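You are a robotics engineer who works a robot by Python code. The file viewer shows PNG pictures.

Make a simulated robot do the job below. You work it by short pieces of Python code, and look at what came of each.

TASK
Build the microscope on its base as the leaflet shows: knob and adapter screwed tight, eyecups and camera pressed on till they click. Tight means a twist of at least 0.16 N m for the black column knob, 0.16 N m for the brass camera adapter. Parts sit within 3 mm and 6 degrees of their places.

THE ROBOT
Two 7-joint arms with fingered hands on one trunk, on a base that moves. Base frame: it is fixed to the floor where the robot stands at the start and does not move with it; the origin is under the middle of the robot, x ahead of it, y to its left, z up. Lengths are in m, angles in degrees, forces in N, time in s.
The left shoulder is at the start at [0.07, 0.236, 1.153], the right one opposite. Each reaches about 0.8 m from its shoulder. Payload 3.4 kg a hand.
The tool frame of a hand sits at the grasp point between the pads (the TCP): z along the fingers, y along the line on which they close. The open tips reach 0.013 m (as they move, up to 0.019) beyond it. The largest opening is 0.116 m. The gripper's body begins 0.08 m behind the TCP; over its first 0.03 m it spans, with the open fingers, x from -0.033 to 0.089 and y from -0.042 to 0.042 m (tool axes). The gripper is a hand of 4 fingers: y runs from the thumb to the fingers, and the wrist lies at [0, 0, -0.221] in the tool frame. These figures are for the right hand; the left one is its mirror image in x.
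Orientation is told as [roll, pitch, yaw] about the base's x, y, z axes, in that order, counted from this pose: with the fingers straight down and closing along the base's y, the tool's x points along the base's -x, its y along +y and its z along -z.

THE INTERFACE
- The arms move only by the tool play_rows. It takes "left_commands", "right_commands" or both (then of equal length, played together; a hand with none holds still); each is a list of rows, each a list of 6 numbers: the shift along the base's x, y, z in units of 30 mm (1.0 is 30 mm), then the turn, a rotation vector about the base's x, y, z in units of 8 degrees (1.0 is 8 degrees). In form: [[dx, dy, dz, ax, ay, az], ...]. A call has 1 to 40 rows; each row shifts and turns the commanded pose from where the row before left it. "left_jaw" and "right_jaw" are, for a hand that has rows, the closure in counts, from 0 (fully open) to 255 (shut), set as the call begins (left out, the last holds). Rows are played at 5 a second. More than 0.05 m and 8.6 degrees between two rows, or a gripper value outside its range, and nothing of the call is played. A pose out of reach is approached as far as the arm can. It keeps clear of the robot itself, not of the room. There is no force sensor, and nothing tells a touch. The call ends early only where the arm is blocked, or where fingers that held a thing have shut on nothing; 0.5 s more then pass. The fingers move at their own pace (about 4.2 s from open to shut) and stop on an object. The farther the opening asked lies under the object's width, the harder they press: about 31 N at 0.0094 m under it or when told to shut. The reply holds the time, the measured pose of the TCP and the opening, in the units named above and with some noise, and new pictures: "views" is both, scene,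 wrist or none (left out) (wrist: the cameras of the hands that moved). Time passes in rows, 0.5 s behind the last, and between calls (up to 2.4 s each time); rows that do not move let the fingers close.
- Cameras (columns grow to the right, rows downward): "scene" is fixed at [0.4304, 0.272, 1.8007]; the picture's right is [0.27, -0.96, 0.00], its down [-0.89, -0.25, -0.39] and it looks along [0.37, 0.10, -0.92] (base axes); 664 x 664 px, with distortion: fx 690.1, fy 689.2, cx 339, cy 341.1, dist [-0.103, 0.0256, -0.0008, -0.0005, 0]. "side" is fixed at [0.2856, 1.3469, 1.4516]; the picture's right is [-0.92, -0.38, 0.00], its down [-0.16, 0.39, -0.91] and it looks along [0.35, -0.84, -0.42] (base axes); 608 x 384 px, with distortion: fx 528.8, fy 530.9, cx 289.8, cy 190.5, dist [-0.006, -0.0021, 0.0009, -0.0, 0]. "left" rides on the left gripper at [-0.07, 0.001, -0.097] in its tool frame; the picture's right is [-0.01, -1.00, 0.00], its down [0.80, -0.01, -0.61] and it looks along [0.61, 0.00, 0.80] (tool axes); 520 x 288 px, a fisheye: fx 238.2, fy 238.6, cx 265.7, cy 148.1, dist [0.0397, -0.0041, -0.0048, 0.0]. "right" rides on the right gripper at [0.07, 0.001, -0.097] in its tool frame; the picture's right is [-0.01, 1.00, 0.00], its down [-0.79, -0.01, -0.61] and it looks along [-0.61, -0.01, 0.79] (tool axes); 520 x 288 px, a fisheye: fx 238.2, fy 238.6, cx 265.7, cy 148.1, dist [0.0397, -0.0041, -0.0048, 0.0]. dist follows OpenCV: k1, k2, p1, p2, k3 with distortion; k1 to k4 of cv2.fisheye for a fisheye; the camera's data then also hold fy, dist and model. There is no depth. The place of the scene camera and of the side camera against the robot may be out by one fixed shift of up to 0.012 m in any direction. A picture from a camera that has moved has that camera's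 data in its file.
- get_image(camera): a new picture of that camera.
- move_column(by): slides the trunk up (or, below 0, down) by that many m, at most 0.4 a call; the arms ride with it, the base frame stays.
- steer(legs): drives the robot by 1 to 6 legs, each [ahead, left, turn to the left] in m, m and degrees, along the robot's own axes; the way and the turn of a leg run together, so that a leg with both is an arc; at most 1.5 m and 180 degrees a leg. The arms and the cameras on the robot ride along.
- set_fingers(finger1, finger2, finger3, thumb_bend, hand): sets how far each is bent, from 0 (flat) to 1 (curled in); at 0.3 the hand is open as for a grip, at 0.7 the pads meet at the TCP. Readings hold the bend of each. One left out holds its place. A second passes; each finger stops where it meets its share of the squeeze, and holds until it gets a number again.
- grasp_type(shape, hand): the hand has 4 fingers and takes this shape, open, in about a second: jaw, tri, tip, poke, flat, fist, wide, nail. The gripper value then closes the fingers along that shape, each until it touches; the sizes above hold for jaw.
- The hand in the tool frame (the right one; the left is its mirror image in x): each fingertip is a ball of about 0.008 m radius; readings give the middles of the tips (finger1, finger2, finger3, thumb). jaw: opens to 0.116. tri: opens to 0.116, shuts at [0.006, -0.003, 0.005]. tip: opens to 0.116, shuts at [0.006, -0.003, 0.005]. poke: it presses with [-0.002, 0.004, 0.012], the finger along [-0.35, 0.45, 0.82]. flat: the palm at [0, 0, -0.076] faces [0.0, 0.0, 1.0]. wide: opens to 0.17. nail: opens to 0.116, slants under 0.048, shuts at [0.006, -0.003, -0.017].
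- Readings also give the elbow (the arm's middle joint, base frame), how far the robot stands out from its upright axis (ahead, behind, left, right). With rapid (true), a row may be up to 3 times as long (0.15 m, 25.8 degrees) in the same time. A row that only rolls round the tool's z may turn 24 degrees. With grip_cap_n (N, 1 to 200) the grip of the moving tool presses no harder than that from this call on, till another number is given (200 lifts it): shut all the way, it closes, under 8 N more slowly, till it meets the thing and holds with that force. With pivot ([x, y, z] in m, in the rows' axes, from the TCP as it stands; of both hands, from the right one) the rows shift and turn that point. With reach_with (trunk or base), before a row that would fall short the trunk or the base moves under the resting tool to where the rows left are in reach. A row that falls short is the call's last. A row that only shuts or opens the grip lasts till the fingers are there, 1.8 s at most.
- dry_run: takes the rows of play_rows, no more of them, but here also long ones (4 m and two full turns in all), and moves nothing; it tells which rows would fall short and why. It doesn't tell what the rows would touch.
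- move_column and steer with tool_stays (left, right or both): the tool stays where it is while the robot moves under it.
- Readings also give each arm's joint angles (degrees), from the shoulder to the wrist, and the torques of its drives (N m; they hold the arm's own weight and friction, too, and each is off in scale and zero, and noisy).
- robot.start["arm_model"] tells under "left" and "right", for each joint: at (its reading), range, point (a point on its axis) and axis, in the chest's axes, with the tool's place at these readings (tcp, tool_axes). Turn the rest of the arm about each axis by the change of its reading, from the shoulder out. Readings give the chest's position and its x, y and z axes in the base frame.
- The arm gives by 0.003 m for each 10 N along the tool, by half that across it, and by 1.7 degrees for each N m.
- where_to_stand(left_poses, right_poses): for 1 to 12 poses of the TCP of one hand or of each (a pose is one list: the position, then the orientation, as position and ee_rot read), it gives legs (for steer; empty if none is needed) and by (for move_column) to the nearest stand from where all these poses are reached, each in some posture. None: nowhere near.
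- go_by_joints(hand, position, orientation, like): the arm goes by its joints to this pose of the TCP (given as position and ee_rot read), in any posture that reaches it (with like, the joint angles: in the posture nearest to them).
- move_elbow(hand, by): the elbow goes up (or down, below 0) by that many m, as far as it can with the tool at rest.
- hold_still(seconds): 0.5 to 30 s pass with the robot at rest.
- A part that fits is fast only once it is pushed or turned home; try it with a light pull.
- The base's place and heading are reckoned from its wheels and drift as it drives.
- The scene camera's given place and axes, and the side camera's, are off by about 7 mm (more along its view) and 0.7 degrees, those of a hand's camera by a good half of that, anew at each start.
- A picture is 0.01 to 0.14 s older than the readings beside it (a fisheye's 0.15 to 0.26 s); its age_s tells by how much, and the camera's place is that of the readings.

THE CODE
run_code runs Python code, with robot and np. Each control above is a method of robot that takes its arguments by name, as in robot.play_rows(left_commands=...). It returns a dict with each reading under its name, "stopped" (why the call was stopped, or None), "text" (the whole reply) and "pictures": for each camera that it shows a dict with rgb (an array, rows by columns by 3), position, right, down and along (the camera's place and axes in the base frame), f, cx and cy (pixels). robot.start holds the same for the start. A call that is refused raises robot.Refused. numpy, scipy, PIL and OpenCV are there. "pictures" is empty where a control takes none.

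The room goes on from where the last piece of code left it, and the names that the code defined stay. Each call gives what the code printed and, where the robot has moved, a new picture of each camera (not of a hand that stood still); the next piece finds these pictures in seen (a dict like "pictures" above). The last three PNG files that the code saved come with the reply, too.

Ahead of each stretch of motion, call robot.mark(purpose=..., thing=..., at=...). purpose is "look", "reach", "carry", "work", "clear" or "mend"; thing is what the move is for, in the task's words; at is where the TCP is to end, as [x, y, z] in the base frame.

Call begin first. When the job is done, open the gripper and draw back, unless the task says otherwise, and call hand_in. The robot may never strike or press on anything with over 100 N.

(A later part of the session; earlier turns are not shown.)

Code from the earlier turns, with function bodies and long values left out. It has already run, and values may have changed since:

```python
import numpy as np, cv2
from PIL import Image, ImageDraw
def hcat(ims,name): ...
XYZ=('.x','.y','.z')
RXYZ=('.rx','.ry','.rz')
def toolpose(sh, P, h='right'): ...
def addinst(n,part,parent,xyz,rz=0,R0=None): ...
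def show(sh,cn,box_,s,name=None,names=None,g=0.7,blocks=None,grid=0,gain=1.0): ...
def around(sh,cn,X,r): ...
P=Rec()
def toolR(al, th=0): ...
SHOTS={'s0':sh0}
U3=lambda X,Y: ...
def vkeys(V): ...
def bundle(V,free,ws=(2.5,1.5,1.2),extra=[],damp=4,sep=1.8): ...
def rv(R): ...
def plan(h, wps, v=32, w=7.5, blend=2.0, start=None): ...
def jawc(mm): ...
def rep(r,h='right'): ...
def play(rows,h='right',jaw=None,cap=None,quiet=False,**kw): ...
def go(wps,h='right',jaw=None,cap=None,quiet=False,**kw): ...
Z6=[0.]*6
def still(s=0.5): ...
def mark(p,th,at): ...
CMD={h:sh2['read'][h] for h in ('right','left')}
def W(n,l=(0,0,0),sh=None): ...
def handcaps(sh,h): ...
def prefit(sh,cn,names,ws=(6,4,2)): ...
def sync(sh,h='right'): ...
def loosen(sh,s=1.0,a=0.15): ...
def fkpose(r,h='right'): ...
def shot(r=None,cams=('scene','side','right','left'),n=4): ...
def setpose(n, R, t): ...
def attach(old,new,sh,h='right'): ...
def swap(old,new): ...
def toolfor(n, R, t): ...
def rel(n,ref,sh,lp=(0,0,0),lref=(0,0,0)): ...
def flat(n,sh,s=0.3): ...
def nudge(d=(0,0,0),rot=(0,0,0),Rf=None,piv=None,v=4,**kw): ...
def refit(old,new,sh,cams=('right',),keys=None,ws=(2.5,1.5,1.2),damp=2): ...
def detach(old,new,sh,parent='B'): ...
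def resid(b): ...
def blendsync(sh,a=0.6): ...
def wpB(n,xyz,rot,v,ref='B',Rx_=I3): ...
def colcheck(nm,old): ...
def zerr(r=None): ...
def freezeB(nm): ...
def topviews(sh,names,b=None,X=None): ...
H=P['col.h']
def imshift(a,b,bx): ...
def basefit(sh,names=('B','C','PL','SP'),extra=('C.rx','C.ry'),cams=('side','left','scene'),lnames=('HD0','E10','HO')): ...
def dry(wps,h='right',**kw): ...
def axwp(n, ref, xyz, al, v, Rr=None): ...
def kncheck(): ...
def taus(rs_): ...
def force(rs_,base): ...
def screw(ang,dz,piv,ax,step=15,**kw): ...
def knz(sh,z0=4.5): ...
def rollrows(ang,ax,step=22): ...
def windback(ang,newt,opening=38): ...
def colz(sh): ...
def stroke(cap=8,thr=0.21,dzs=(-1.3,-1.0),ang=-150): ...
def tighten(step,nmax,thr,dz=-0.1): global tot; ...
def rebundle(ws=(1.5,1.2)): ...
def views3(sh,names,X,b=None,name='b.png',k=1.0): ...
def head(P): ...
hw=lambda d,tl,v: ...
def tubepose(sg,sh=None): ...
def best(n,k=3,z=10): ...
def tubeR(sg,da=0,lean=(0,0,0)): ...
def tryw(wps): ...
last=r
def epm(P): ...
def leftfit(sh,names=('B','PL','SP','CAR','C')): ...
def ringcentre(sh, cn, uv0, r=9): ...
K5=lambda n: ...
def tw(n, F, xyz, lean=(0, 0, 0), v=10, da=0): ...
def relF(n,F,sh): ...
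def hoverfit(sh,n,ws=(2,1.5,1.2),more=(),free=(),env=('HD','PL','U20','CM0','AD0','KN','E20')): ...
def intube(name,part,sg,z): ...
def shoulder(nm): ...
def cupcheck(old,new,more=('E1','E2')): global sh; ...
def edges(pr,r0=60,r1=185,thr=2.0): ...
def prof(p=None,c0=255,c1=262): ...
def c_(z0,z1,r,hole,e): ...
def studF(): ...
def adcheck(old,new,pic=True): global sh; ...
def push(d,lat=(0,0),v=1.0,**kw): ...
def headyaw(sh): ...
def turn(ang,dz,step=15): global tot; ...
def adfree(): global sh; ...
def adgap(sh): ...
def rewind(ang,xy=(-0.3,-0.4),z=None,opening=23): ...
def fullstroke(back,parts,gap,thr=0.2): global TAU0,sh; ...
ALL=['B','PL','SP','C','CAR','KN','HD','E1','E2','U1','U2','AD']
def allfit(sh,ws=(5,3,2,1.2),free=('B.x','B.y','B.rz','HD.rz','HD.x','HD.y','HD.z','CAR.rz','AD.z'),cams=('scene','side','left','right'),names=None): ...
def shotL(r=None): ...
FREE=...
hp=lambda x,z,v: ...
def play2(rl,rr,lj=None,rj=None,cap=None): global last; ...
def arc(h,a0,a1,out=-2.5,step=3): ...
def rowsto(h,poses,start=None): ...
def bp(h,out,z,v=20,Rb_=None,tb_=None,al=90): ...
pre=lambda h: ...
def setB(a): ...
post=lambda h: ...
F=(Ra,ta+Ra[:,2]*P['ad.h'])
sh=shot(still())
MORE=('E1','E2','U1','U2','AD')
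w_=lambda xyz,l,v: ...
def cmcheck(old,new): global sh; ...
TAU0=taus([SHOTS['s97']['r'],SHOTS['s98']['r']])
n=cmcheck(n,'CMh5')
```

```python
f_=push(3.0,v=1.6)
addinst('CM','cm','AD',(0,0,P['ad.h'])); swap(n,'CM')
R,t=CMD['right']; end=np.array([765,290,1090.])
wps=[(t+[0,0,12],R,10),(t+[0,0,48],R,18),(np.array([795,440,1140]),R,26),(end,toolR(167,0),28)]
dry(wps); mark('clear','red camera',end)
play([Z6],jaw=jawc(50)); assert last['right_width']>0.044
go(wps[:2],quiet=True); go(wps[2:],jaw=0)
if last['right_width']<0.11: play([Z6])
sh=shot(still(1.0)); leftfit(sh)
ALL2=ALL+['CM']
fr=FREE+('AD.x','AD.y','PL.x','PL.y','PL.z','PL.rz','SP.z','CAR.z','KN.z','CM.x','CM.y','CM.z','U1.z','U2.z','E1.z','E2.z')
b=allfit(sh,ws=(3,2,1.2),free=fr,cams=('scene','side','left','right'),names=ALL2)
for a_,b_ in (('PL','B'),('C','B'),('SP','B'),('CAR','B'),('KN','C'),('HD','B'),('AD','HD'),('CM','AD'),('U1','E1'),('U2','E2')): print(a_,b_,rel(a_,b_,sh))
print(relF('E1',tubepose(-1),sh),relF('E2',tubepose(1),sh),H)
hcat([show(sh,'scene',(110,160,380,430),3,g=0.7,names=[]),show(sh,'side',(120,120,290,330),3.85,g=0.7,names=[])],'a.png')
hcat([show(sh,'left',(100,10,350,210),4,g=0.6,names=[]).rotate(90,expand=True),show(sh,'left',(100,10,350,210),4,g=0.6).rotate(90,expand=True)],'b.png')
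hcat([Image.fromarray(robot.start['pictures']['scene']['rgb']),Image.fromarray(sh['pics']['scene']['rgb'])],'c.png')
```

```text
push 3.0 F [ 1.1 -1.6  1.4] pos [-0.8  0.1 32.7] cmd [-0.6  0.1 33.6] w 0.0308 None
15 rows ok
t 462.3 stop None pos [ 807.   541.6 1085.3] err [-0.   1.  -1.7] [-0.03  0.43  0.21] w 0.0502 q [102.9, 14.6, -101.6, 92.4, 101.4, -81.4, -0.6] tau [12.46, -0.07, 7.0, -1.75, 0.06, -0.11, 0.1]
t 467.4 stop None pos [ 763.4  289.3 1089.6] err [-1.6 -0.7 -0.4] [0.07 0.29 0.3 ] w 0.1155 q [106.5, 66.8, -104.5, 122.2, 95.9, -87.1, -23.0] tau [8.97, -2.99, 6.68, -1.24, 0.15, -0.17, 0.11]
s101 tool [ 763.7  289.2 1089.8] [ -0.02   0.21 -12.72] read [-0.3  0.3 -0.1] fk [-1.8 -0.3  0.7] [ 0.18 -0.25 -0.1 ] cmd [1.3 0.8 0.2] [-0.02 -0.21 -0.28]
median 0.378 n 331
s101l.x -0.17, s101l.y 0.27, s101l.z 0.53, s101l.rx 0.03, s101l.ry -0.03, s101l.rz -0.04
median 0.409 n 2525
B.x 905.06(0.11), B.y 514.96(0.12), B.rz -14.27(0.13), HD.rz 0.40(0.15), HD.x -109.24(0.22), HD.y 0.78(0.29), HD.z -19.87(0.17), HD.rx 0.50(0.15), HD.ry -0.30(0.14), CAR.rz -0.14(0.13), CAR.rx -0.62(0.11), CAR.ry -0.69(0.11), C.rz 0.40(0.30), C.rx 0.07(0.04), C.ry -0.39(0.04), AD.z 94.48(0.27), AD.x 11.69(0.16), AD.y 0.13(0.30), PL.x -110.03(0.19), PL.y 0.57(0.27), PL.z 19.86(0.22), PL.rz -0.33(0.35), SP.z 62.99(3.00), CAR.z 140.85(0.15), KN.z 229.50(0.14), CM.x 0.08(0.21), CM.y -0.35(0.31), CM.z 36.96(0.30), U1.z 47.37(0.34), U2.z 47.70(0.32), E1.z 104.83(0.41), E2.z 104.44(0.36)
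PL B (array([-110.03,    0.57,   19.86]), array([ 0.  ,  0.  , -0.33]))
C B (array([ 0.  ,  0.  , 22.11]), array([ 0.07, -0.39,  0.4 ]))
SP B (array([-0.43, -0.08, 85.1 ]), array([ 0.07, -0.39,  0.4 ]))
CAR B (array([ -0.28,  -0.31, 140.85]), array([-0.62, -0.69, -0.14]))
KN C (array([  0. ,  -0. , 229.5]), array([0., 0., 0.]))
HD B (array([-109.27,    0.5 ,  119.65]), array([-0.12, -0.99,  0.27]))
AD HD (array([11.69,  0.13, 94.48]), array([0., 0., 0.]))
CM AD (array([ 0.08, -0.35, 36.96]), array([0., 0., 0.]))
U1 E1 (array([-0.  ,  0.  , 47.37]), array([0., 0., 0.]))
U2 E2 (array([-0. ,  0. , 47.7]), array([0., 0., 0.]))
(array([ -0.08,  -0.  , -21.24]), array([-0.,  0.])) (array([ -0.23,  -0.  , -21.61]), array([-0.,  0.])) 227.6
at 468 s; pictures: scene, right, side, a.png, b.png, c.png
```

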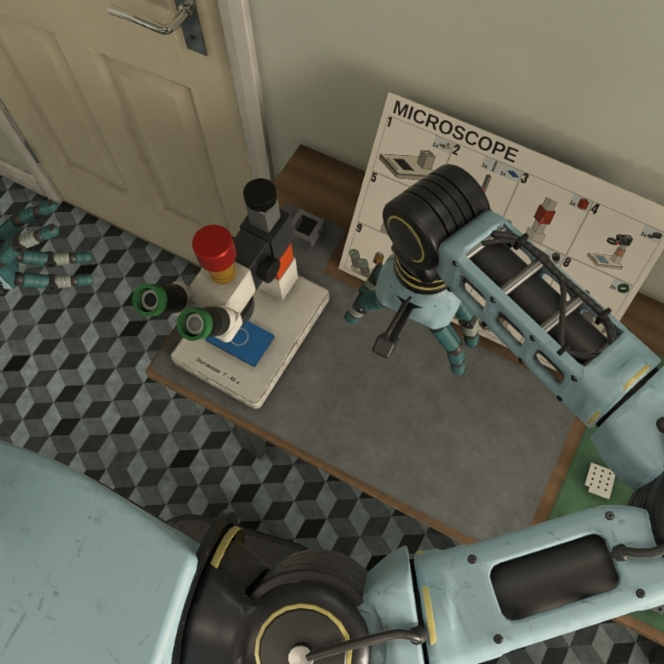

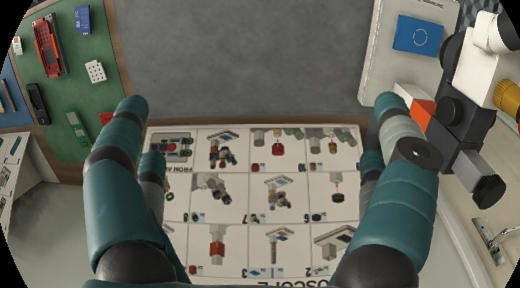

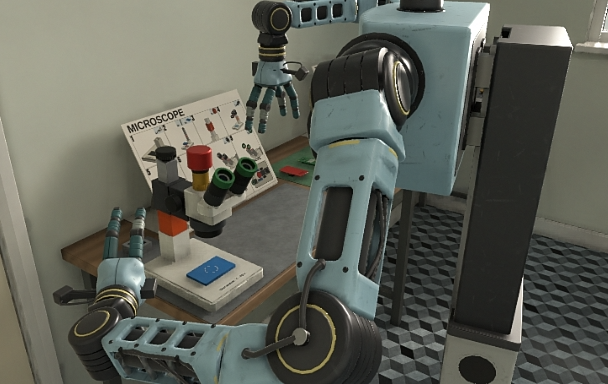

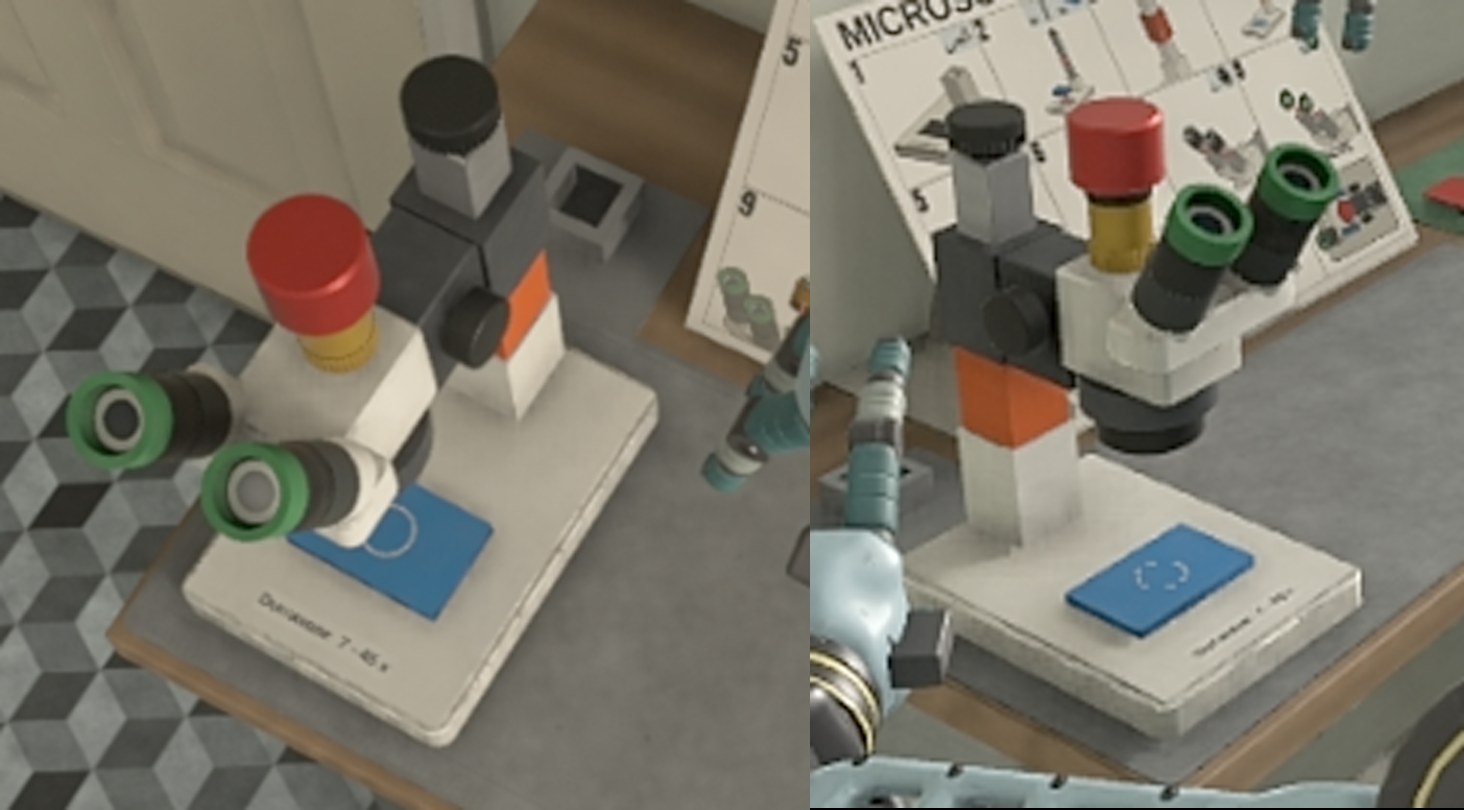

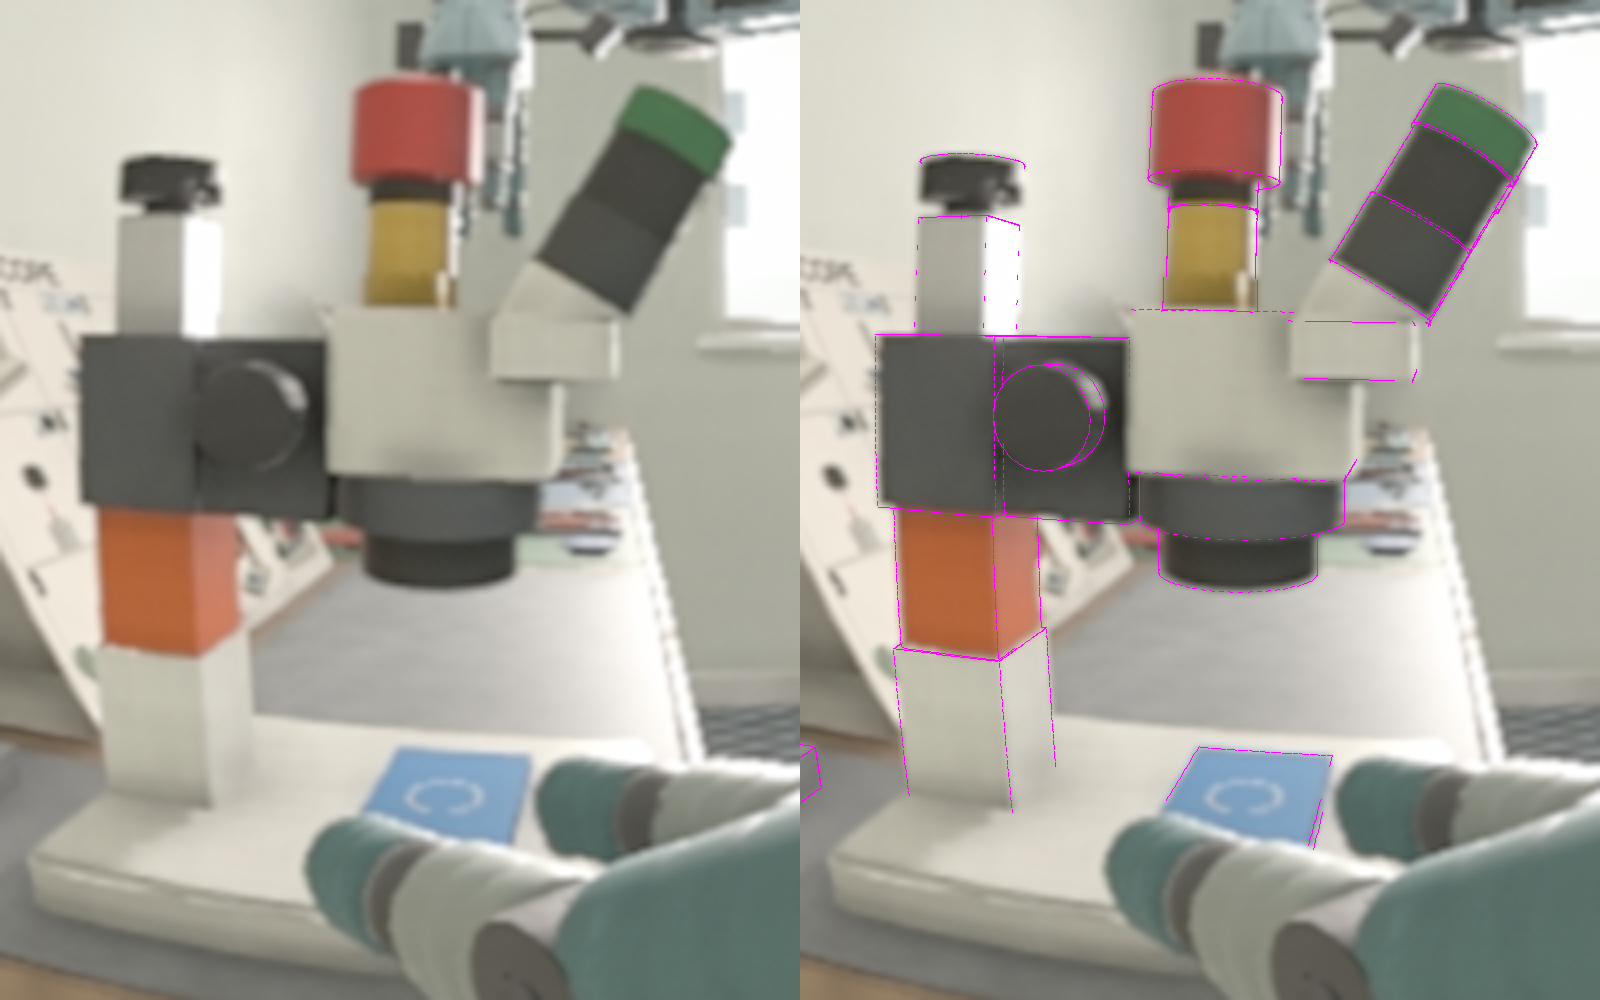

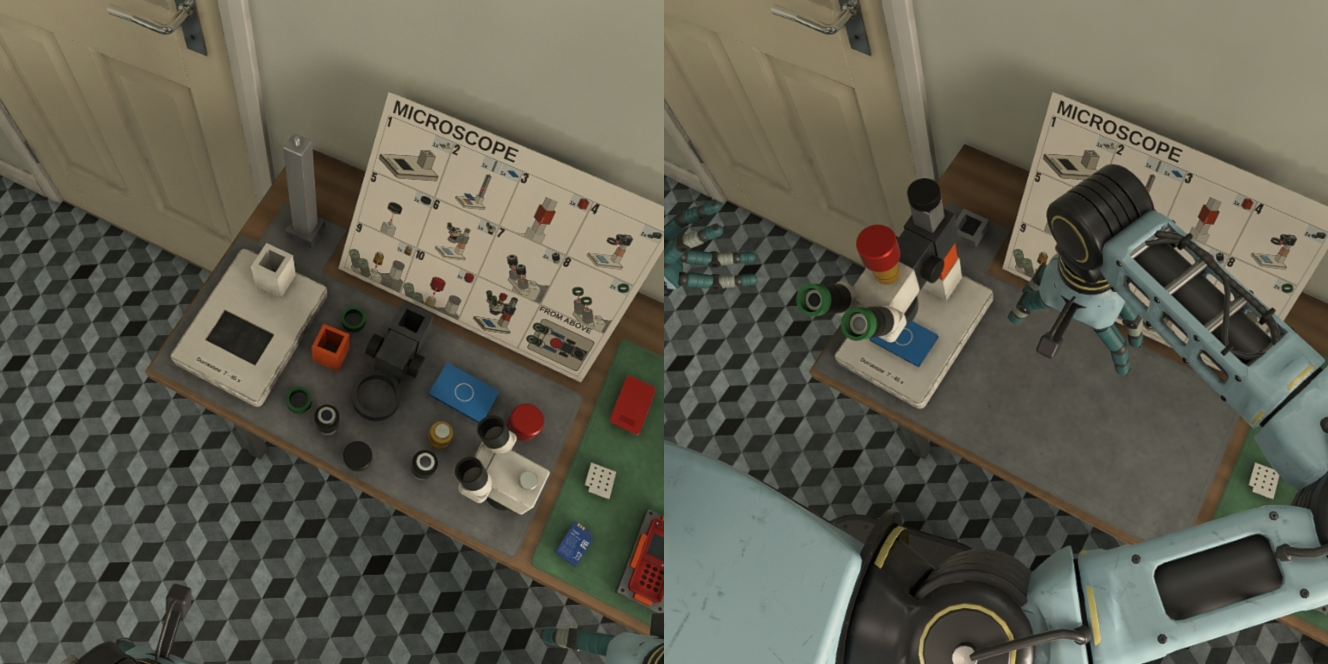

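Request:
hand_in()

```text
Handed in.
```

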